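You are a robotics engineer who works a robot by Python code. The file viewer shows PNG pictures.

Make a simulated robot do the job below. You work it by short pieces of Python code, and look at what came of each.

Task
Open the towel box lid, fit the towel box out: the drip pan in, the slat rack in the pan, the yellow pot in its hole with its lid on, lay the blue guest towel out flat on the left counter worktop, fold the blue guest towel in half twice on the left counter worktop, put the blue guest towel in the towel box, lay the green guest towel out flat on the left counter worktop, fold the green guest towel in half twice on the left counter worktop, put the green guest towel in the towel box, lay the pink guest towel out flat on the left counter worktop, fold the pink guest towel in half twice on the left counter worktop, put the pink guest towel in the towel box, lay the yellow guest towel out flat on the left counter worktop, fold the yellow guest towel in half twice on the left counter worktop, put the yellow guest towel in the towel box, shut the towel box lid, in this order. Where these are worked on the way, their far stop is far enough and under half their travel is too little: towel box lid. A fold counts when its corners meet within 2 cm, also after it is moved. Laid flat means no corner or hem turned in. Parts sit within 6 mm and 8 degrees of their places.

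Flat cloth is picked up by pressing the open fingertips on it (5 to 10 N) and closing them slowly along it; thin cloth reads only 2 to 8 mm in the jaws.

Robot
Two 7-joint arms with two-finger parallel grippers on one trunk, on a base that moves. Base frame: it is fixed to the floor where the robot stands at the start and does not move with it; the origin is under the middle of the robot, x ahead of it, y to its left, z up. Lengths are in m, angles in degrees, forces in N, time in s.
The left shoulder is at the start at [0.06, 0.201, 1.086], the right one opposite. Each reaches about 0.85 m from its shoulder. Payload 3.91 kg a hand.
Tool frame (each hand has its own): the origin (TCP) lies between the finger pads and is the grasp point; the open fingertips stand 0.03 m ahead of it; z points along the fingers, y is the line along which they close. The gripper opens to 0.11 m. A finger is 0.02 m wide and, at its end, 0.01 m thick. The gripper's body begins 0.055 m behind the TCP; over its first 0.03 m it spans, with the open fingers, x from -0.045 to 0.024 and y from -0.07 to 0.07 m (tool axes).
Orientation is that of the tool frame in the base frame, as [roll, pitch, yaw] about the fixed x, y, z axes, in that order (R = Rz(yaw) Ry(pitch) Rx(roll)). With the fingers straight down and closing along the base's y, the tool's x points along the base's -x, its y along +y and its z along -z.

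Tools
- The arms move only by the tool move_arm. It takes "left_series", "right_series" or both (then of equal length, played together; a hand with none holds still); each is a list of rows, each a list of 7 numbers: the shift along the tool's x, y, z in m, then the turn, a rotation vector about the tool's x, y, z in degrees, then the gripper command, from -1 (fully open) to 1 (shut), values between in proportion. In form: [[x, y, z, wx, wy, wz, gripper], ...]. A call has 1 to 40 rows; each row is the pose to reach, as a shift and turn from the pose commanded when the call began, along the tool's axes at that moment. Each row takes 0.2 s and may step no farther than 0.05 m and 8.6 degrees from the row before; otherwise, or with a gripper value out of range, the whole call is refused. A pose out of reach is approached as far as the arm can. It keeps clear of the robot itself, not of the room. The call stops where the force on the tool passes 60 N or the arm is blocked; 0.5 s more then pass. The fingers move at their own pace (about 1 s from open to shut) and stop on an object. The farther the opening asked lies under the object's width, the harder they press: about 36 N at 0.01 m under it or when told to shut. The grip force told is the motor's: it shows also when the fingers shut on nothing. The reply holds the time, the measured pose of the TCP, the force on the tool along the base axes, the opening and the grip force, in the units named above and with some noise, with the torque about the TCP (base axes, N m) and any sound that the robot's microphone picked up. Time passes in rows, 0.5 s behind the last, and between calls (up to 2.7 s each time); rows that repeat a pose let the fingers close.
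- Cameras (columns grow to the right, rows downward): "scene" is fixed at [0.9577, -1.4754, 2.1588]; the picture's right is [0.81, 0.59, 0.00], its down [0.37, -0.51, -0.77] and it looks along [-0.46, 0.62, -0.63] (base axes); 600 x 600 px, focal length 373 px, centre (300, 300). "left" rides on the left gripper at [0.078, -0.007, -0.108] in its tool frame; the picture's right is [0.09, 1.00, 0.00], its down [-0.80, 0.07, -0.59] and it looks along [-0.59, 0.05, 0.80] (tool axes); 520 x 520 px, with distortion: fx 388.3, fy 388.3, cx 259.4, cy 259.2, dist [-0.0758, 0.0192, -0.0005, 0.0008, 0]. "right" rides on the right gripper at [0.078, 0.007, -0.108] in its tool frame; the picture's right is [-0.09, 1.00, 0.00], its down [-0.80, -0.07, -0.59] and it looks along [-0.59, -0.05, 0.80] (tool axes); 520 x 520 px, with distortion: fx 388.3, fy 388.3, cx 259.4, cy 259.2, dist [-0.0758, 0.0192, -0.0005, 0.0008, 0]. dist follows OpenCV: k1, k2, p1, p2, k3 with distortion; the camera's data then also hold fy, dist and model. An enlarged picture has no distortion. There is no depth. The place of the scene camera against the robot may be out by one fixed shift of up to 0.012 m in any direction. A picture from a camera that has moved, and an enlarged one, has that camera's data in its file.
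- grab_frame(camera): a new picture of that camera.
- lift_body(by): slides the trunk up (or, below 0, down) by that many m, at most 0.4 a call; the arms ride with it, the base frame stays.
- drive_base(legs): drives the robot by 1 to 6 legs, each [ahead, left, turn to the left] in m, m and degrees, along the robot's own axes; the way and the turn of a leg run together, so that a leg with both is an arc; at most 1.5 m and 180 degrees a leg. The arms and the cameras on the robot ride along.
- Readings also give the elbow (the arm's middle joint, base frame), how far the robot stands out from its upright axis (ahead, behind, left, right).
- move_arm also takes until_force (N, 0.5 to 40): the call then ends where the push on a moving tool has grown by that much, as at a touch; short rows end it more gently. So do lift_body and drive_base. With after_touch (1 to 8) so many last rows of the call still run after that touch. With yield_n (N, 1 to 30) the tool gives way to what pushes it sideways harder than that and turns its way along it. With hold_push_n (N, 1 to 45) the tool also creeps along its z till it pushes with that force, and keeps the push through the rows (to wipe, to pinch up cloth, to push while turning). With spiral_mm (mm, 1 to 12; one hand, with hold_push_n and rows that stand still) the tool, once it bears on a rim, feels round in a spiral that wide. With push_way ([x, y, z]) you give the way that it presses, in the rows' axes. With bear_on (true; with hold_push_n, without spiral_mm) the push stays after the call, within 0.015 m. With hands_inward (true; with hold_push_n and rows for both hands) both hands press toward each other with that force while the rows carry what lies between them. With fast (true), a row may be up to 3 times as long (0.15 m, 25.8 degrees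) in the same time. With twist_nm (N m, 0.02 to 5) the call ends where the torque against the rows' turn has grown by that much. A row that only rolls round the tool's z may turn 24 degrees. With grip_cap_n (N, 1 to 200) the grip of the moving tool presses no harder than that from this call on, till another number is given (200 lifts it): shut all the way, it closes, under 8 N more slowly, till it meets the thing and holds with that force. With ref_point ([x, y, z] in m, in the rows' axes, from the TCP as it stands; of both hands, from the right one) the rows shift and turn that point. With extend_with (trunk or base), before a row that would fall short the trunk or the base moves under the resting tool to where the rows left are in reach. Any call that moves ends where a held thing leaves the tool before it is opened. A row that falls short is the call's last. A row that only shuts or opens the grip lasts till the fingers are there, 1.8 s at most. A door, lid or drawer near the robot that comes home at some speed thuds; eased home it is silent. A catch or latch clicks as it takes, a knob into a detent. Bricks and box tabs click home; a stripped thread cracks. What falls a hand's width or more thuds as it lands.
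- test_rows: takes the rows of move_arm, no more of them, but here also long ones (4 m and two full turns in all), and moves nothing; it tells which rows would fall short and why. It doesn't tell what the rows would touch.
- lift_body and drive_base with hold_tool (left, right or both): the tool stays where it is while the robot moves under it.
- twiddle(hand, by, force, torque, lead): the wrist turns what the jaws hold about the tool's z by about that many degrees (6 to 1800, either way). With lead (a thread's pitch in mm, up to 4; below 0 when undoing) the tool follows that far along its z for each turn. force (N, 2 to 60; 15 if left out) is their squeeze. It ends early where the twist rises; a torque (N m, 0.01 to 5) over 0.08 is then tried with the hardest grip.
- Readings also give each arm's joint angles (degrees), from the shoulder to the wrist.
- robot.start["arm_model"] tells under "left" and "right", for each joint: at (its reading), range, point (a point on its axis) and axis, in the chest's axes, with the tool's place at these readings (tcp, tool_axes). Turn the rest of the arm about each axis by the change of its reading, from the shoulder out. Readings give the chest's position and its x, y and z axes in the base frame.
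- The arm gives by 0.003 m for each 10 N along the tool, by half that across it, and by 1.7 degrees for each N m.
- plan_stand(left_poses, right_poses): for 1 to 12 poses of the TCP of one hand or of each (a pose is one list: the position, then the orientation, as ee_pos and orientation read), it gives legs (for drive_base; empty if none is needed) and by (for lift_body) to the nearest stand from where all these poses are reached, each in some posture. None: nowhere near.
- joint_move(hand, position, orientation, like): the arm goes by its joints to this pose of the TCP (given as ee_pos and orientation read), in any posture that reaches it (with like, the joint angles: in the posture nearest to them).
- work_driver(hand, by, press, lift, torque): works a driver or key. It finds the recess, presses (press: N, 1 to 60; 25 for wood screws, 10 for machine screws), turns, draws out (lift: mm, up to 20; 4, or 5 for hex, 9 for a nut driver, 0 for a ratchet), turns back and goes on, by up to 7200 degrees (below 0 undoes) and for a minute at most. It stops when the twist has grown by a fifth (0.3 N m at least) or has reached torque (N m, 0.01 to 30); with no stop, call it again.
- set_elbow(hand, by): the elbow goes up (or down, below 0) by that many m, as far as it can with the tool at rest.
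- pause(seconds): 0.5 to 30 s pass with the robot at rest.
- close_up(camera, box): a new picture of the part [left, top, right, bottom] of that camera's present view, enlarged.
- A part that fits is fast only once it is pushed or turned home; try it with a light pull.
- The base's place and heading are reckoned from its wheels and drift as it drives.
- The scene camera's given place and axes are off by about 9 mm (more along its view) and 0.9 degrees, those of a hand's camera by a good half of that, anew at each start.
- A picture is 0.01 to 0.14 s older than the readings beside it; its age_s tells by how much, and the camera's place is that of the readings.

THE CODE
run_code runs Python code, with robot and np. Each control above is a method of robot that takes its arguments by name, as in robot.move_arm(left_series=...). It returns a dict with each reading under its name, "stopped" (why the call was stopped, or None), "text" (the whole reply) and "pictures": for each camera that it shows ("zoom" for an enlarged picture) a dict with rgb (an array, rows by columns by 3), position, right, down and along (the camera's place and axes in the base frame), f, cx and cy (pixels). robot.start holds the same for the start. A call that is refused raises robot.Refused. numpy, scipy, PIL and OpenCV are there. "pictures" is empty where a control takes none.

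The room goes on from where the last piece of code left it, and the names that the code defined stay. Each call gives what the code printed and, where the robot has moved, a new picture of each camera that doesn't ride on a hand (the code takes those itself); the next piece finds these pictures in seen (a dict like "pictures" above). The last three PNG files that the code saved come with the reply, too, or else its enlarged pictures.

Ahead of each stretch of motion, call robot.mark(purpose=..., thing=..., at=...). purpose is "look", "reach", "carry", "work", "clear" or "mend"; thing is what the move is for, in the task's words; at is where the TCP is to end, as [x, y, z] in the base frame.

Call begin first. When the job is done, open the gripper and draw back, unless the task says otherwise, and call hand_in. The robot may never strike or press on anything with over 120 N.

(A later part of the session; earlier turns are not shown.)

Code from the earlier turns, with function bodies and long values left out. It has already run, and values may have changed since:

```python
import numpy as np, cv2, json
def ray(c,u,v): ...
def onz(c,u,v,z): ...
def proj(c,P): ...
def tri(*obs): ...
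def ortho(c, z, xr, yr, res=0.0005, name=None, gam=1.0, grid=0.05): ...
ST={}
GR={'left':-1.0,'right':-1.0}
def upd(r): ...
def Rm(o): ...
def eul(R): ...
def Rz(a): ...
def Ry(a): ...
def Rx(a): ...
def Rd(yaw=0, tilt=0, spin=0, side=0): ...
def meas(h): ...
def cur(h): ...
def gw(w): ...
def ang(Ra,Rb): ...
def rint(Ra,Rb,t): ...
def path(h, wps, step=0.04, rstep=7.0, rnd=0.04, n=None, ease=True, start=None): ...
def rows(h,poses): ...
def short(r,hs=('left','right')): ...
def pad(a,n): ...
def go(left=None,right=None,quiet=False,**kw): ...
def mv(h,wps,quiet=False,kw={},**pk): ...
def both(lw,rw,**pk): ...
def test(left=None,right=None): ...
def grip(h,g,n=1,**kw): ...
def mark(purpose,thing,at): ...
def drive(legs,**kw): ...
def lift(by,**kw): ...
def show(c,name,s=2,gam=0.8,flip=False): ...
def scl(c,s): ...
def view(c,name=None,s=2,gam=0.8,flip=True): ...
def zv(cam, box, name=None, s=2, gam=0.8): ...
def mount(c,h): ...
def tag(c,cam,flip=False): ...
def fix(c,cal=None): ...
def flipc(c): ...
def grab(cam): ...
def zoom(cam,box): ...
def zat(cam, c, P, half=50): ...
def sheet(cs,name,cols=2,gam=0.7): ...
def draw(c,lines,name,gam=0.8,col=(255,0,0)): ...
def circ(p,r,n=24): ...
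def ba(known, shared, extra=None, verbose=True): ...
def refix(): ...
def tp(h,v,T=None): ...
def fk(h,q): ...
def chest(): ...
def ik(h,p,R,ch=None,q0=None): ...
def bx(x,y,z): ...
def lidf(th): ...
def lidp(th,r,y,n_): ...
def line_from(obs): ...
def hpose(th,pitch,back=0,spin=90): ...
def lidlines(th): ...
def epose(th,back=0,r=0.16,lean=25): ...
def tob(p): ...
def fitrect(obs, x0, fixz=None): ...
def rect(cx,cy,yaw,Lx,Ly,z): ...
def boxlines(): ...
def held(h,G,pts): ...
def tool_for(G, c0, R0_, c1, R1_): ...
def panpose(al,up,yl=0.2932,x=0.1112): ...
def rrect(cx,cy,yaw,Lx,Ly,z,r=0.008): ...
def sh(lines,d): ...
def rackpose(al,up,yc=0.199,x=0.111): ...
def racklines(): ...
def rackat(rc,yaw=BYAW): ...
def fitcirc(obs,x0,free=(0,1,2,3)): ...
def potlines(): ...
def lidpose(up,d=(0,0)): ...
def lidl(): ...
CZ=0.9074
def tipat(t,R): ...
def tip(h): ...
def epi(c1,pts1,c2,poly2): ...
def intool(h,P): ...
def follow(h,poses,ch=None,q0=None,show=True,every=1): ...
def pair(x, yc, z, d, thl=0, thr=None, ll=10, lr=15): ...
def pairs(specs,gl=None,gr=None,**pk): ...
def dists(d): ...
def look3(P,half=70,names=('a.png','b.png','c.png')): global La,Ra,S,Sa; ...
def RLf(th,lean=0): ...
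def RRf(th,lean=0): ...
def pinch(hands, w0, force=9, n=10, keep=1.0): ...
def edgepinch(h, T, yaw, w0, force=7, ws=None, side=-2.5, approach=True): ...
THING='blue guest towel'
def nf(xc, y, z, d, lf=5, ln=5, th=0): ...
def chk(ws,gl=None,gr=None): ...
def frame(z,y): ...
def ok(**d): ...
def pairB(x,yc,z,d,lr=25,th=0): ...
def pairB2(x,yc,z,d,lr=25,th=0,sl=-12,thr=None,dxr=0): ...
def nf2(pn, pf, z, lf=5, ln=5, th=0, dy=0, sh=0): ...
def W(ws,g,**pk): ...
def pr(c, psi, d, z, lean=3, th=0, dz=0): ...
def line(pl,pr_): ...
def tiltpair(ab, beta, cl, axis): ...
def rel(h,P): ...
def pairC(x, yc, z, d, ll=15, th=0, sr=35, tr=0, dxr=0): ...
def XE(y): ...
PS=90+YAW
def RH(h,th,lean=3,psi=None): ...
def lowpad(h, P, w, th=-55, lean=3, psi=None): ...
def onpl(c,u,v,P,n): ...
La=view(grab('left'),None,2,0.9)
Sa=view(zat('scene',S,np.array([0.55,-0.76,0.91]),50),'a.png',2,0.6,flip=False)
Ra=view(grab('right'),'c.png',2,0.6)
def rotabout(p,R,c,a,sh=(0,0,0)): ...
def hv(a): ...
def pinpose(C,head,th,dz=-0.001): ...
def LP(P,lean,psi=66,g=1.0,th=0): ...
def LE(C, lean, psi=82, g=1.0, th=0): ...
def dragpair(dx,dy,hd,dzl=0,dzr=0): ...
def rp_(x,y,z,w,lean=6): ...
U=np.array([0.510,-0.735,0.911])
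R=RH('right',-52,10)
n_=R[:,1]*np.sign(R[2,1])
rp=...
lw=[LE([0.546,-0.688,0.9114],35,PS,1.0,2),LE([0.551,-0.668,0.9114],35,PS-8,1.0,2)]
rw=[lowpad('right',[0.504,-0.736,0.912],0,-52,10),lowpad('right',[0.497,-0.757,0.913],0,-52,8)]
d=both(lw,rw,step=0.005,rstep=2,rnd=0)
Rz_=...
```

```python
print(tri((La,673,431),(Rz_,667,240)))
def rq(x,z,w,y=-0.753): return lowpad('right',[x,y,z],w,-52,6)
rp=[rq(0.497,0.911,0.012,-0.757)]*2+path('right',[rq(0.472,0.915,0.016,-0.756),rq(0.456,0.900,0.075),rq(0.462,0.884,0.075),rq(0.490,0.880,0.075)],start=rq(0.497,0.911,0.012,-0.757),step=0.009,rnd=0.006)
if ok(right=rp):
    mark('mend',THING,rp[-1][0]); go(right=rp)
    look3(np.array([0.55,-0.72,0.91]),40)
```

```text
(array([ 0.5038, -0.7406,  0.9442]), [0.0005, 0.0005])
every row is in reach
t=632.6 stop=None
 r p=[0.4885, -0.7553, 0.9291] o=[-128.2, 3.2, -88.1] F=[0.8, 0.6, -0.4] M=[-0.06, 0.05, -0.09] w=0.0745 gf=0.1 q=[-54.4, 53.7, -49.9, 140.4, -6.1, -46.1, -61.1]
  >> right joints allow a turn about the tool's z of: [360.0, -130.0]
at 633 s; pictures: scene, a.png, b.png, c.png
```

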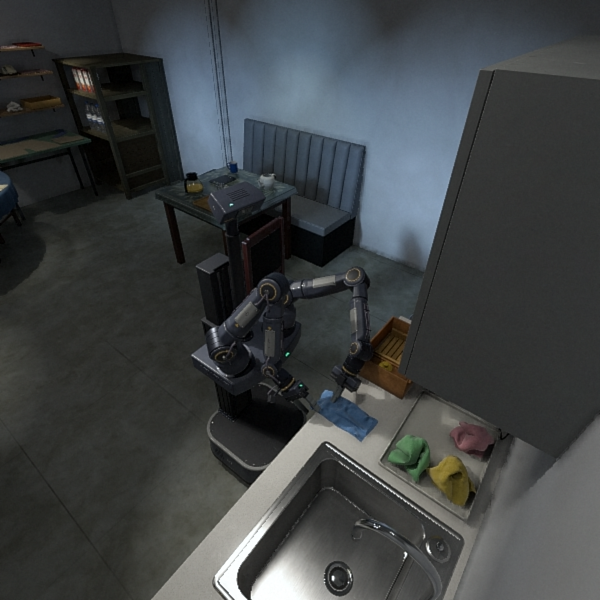

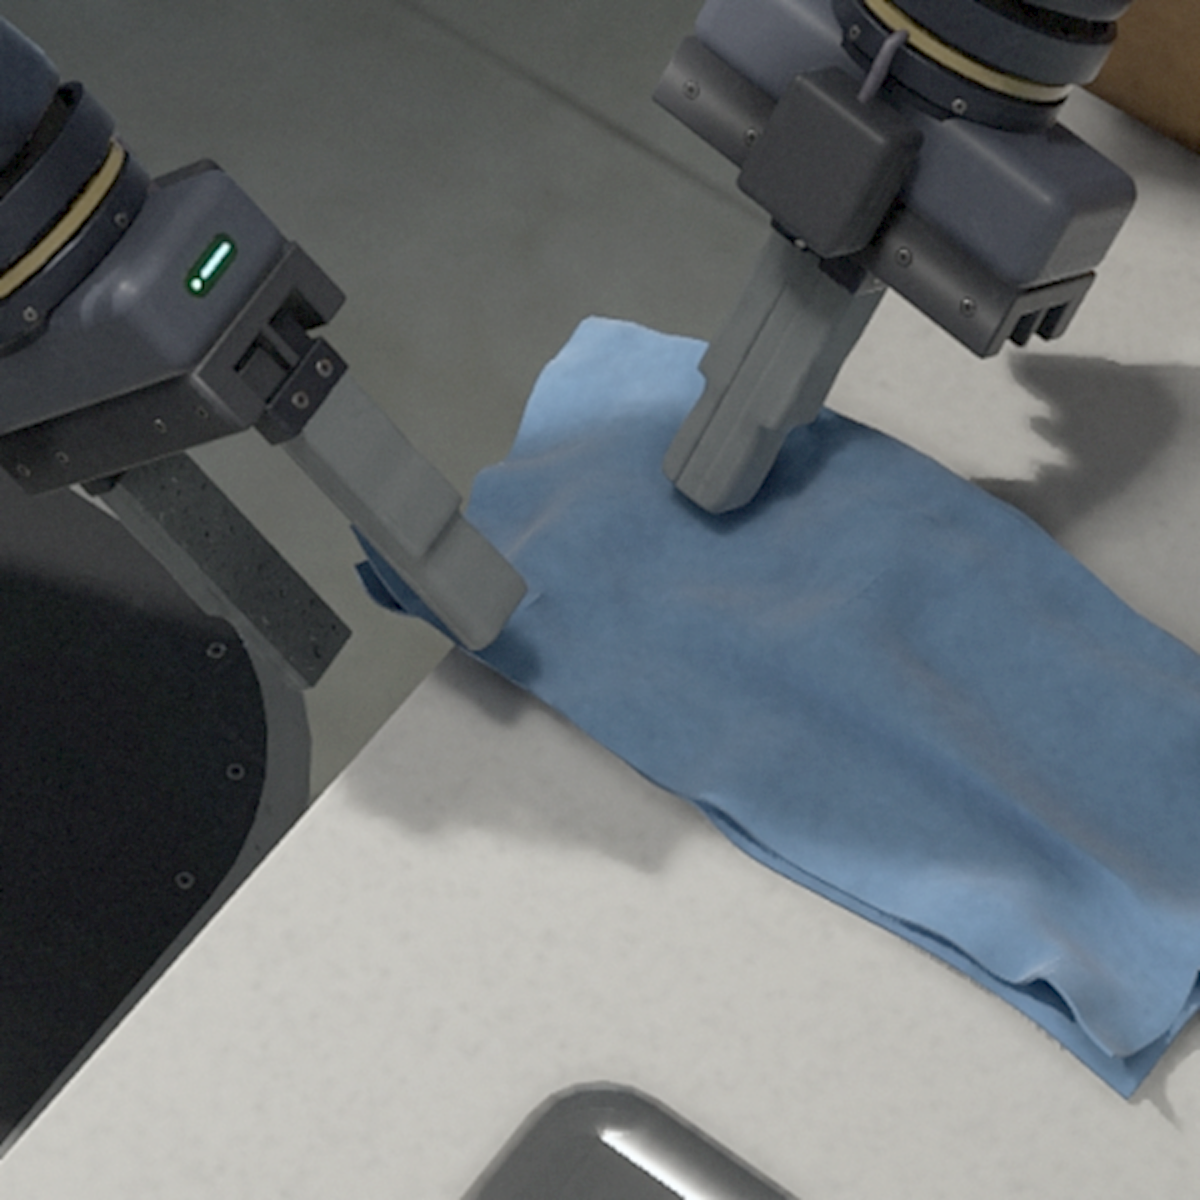

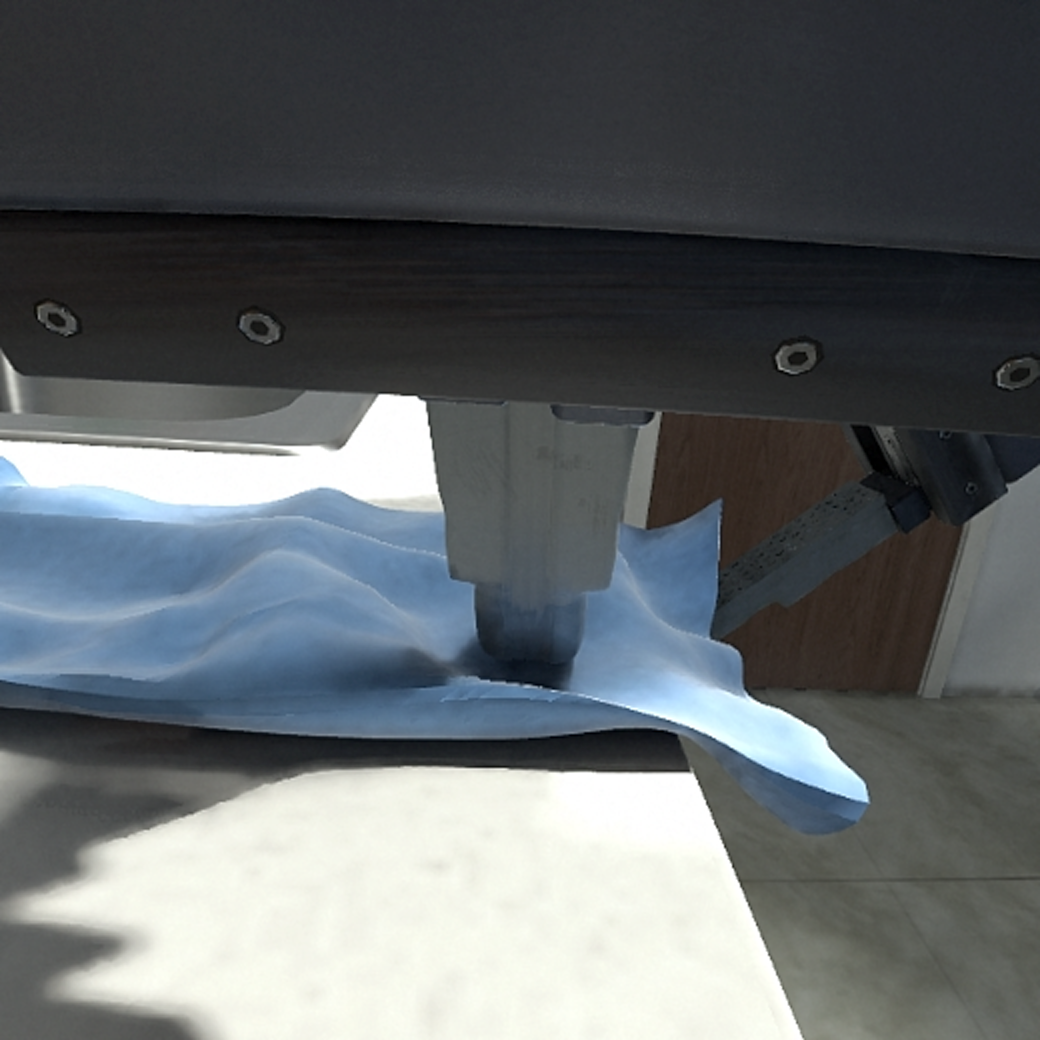

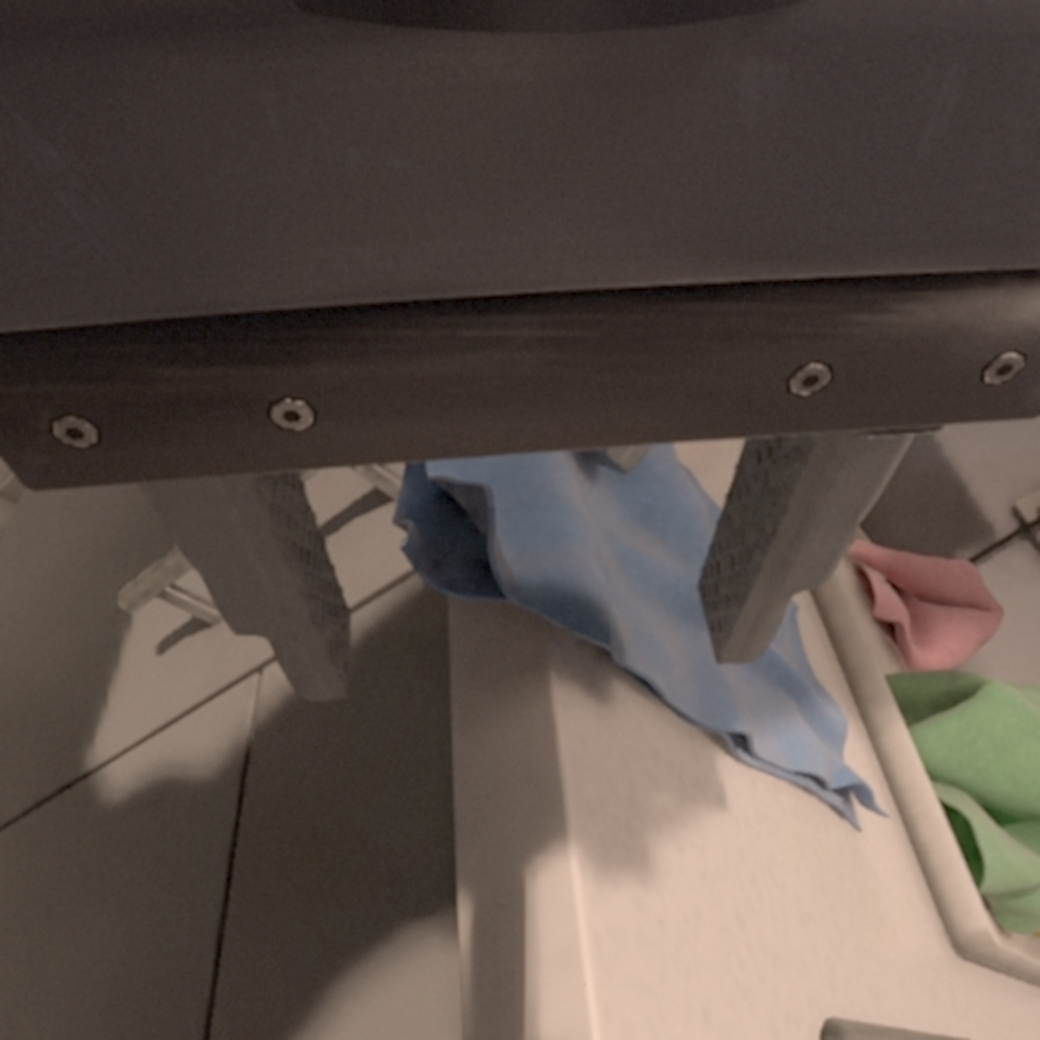

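```python
Rz_=zv('right',[340,400,620,680],'c.png',2,0.45)
Lz=zv('left',[600,460,900,760],'b.png',2,0.8)
print('t',tri((La,721,499),(Ra,488,487)),tri((La,721,499),(Sa,351,526)))
print('b',tri((Sa,357,566),(Ra,404,548)),tri((Sa,357,566),(Ra,396,520)))
```

```text
t (array([ 0.4863, -0.7372,  0.9254]), [0.0019, 0.0019]) (array([ 0.4868, -0.7465,  0.9226]), [0.0027, 0.0027])
b (array([ 0.4871, -0.7392,  0.8987]), [0.0034, 0.0034]) (array([ 0.4852, -0.7359,  0.898 ]), [0.0062, 0.0062])
at 633 s; pictures: c.png, b.png
```

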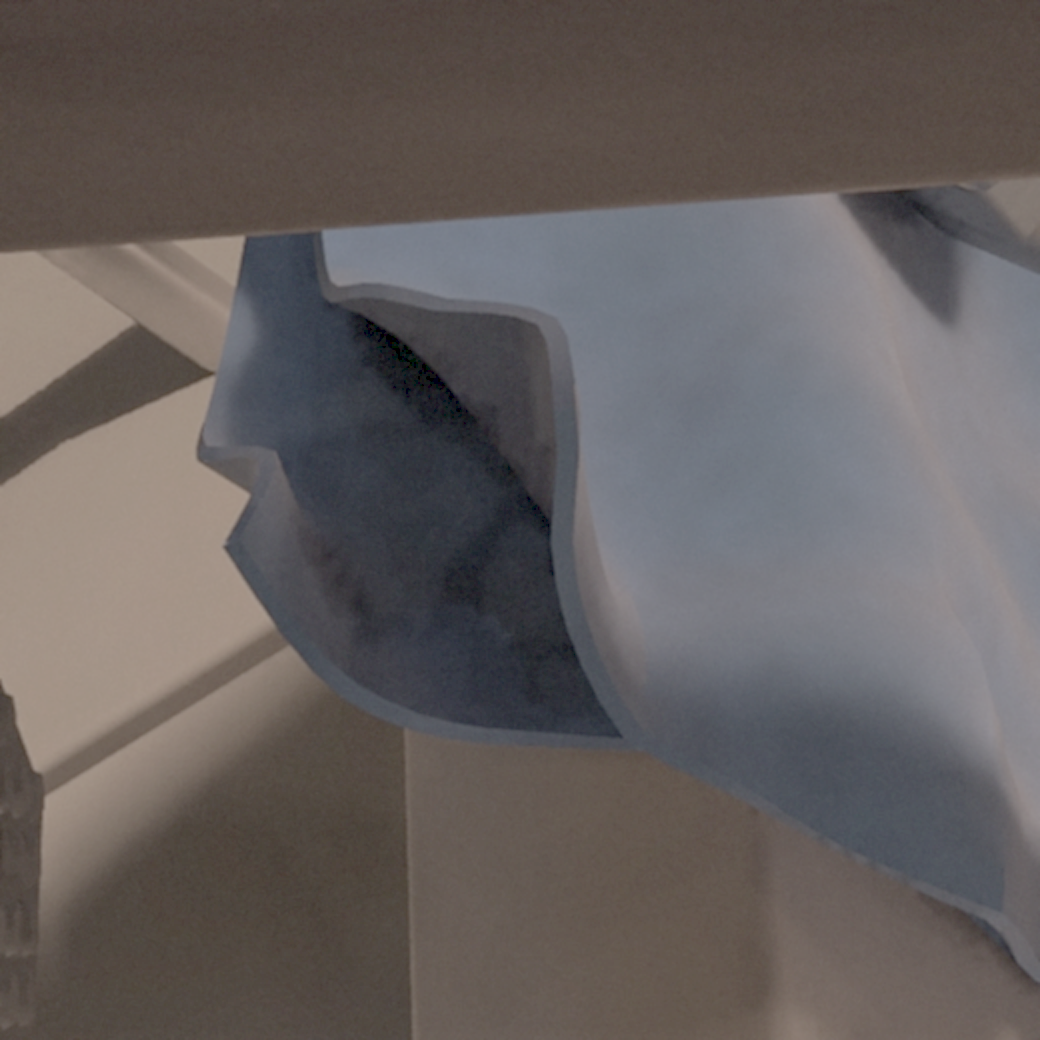

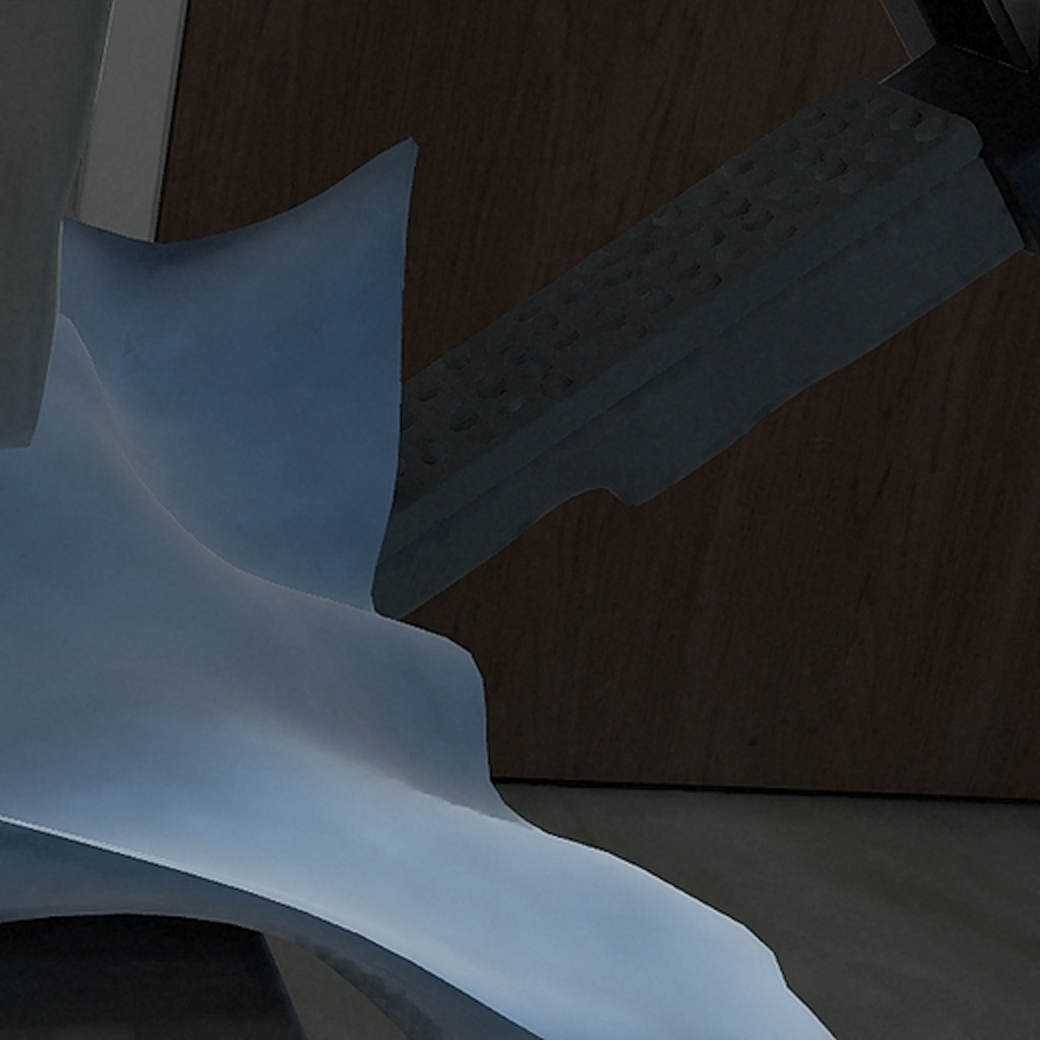

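```python
y=-0.735
rp=path('right',[rq(0.498,0.882,0.07,y),rq(0.502,0.903,0.045,y),rq(0.502,0.911,0.030,y)],step=0.008,rnd=0.005)+[rq(0.502,0.911,w,y) for w in (0.02,0.01,0,0,0)]
mark('work',THING,rp[-1][0]); go(right=rp)
look3(np.array([0.55,-0.72,0.91]),40)
Rz_=zv('right',[380,440,700,760],'c.png',2,0.45)
```

```text
t=634.9 stop=None
 r p=[0.4775, -0.7362, 0.931] o=[-128.0, 3.4, -87.7] F=[1.1, 0.5, 0.0] M=[-0.03, 0.08, -0.05] w=0.0029 gf=15.3 q=[-59.0, 54.6, -48.7, 141.6, -1.5, -45.4, -60.8]
  >> right joints allow a turn about the tool's z of: [360.0, -120.0]
at 635 s; pictures: scene, a.png, b.png, c.png
```

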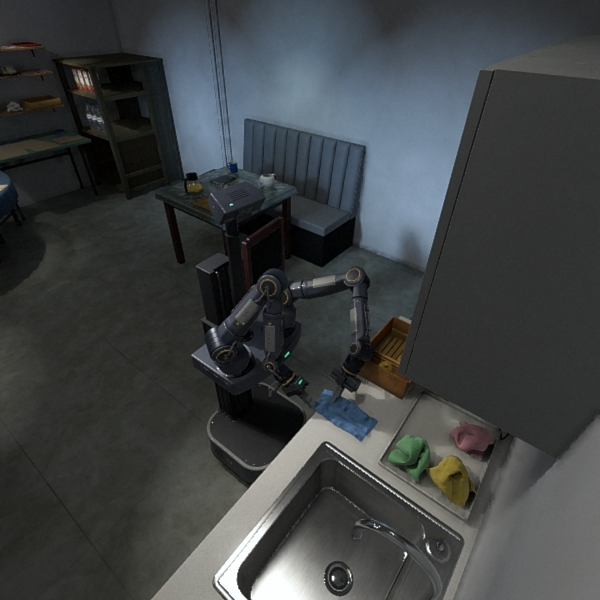

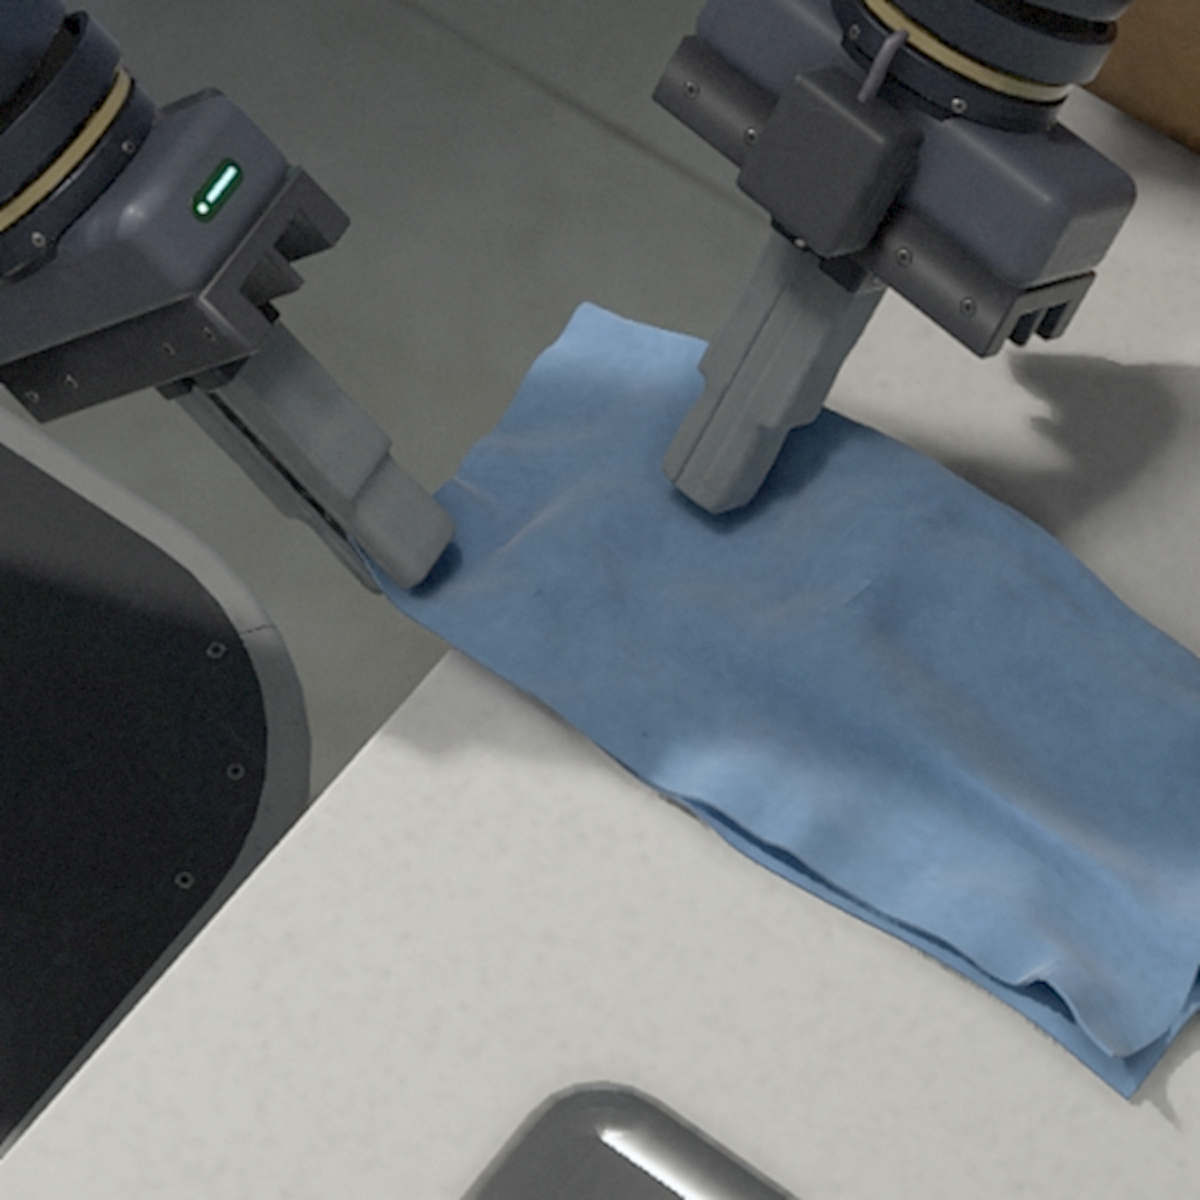

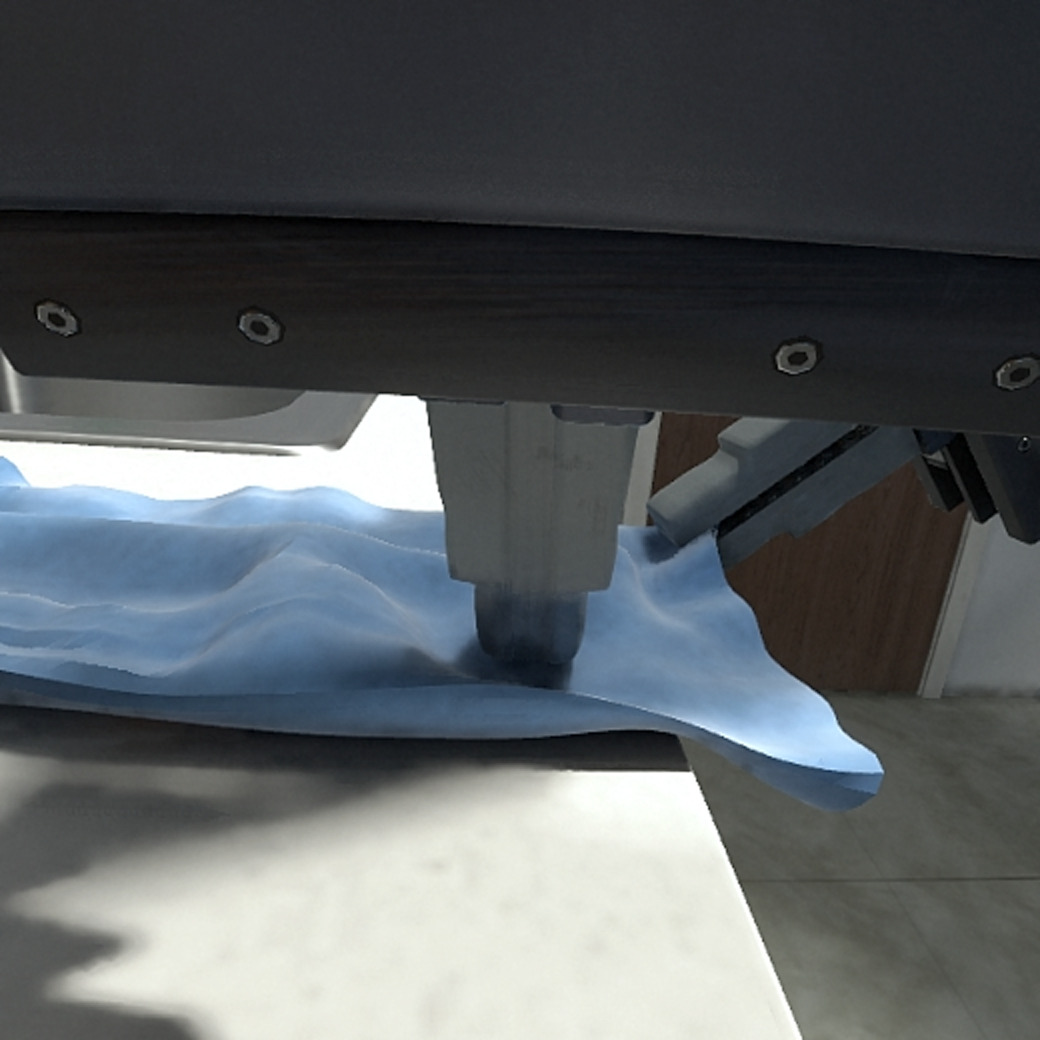

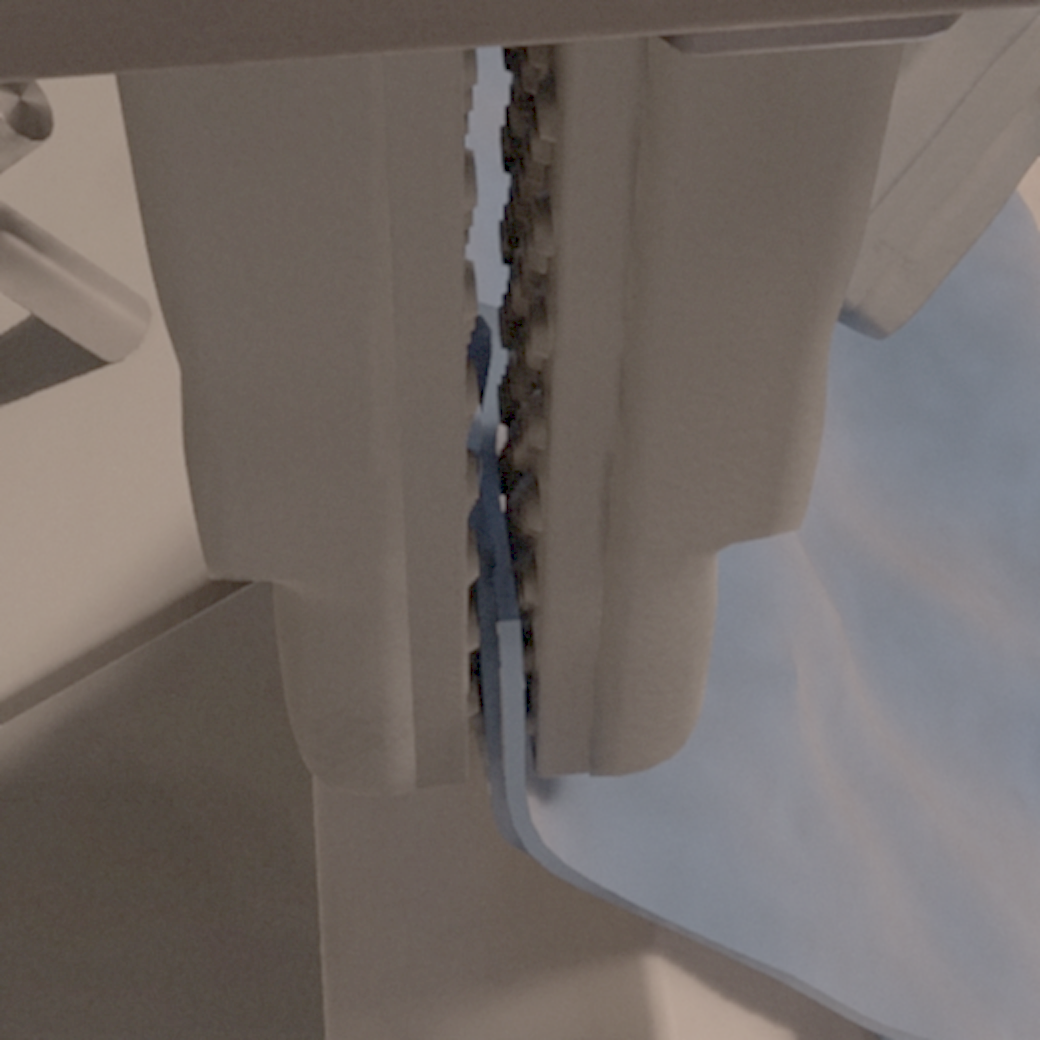

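```python
F1,e=tri((La,882,780),(Sa,587,302)); print(F1,e)
def lq(x,z,w,y,th=-52,lean=6): return lowpad('left',[x,y,z],w,th,lean)
yL=-0.641
lw=[LE([0.550,-0.666,0.935],33,PS-6,1.0,0),lq(0.50,0.955,0.02,-0.645,-25,20),lq(0.452,0.925,0.055,yL,-48,8),lq(0.455,0.882,0.055,yL)]
p=path('left',lw,step=0.03,rstep=7,rnd=0.02)
if ok(left=p):
    mark('reach',THING,lw[-1][0]); go(left=p)
    look3(np.array([0.55,-0.70,0.91]),50)
    print(ST['right_width'],ST['right_gripper_force'])
```

```text
[ 0.4914 -0.6392  0.9043] [0.0018, 0.0018]
every row is in reach
t=638.0 stop=None
 l p=[0.4482, -0.6379, 0.9217] o=[128.0, 3.6, 82.9] F=[-0.1, 0.5, -0.1] M=[-0.05, -0.01, -0.04] w=0.0551 gf=0.1 q=[-47.0, 52.1, -2.0, 132.6, -130.0, 53.8, 74.9]
  >> left joints allow a turn about the tool's z of: [0.0, -160.0]
0.0029 15.6
at 638 s; pictures: scene, a.png, b.png, c.png
```

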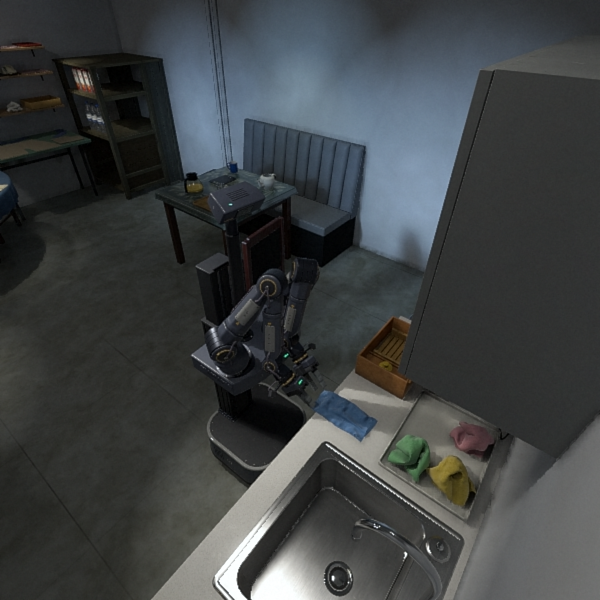

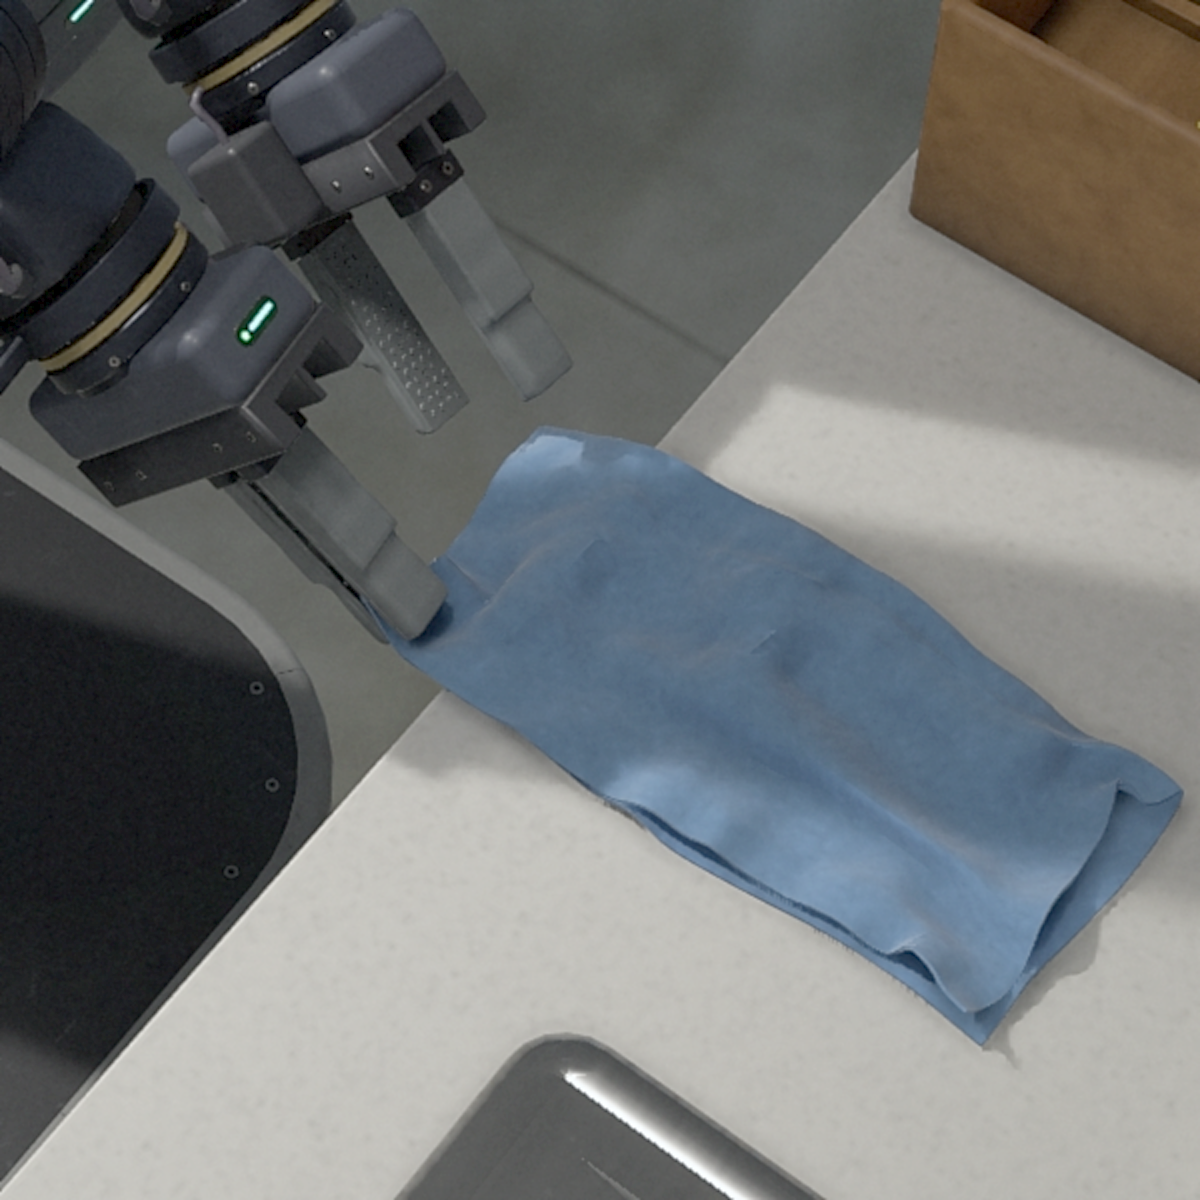

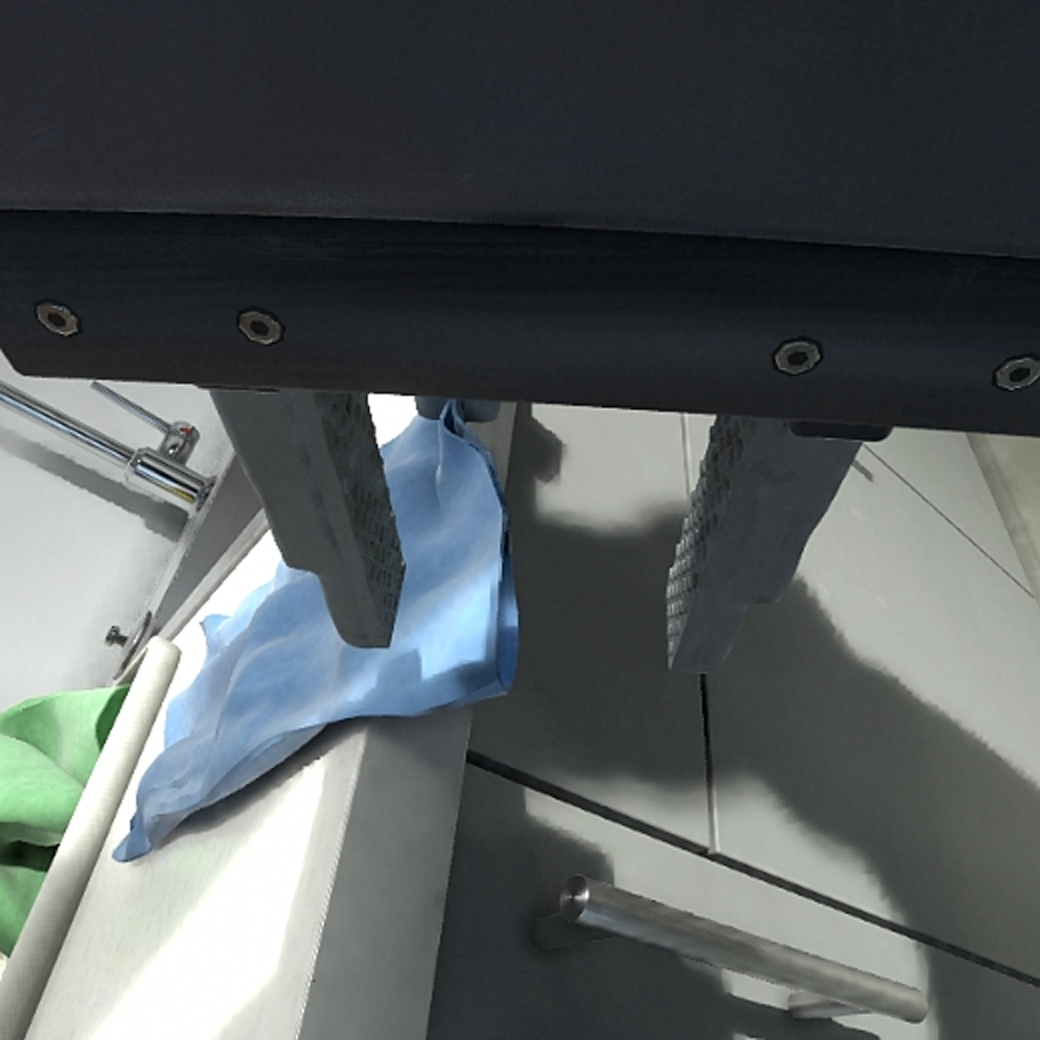

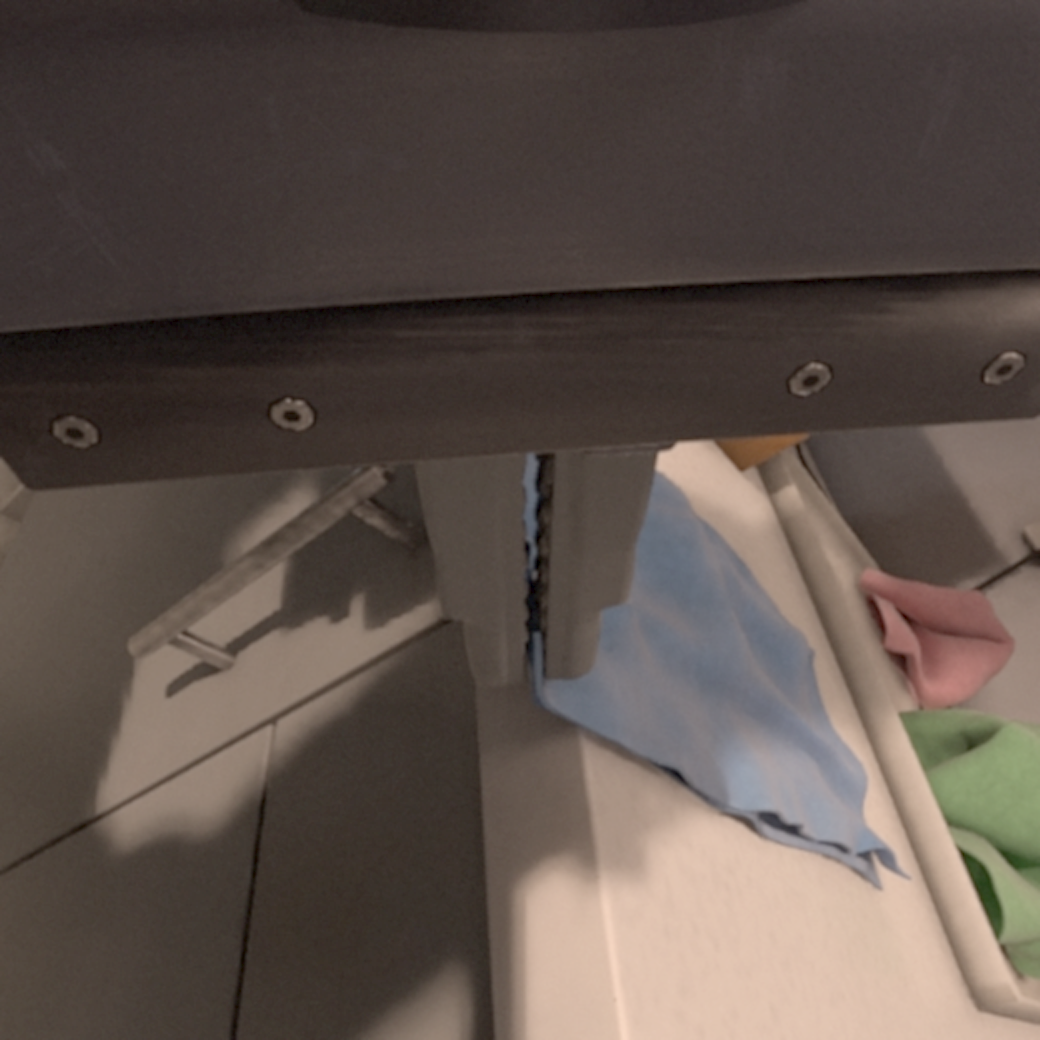

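```python
F1,e=tri((La,508,692),(Sa,540,427)); print(F1,e,GR)
yL=F1[1]-0.007; xL=min(F1[0]+0.015,0.508); print(xL,yL)
p=path('left',[lq(xL-0.003,0.880,0.055,yL),lq(xL,0.903,0.042,yL),lq(xL,0.911,0.030,yL)],step=0.012,rnd=0.006)+[lq(xL,0.911,w,yL) for w in (0.02,0.01,0,0,0,0)]
rp=[cur('right')+(1.0,)]*len(p)
if ok(left=p):
    mark('work',THING,p[-1][0]); go(left=p,right=rp)
    look3(np.array([0.57,-0.70,0.91]),50)
    Lz=zv('left',[380,440,700,760],'b.png',2,0.7)
    print(tip('left'),tip('right'))
```

```text
[ 0.4903 -0.6397  0.8928] [0.002, 0.002] {'left': 0.0, 'right': 1.0}
0.505271755344432 -0.6467464565856321
every row is in reach
t=640.8 stop=None
 l p=[0.4819, -0.6431, 0.9293] o=[127.7, 3.5, 82.8] F=[0.1, 0.3, 0.0] M=[-0.02, 0.01, -0.01] w=0.0032 gf=6.7 q=[-45.2, 50.7, -4.5, 127.8, -130.8, 48.7, 70.5]
 r p=[0.4776, -0.7367, 0.9309] o=[-128.0, 3.4, -87.7] F=[0.9, 0.5, -0.4] M=[-0.06, 0.05, -0.08] w=0.0029 gf=15.8 q=[-59.0, 54.5, -48.7, 141.5, -1.5, -45.3, -60.8]
  >> left joints allow a turn about the tool's z of: [20.0, -150.0] | right joints allow a turn about the tool's z of: [150.0, -20.0]
[ 0.5053 -0.6472  0.911 ] [ 0.5012 -0.7347  0.9125]
at 641 s; pictures: scene, a.png, c.png, b.png
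```

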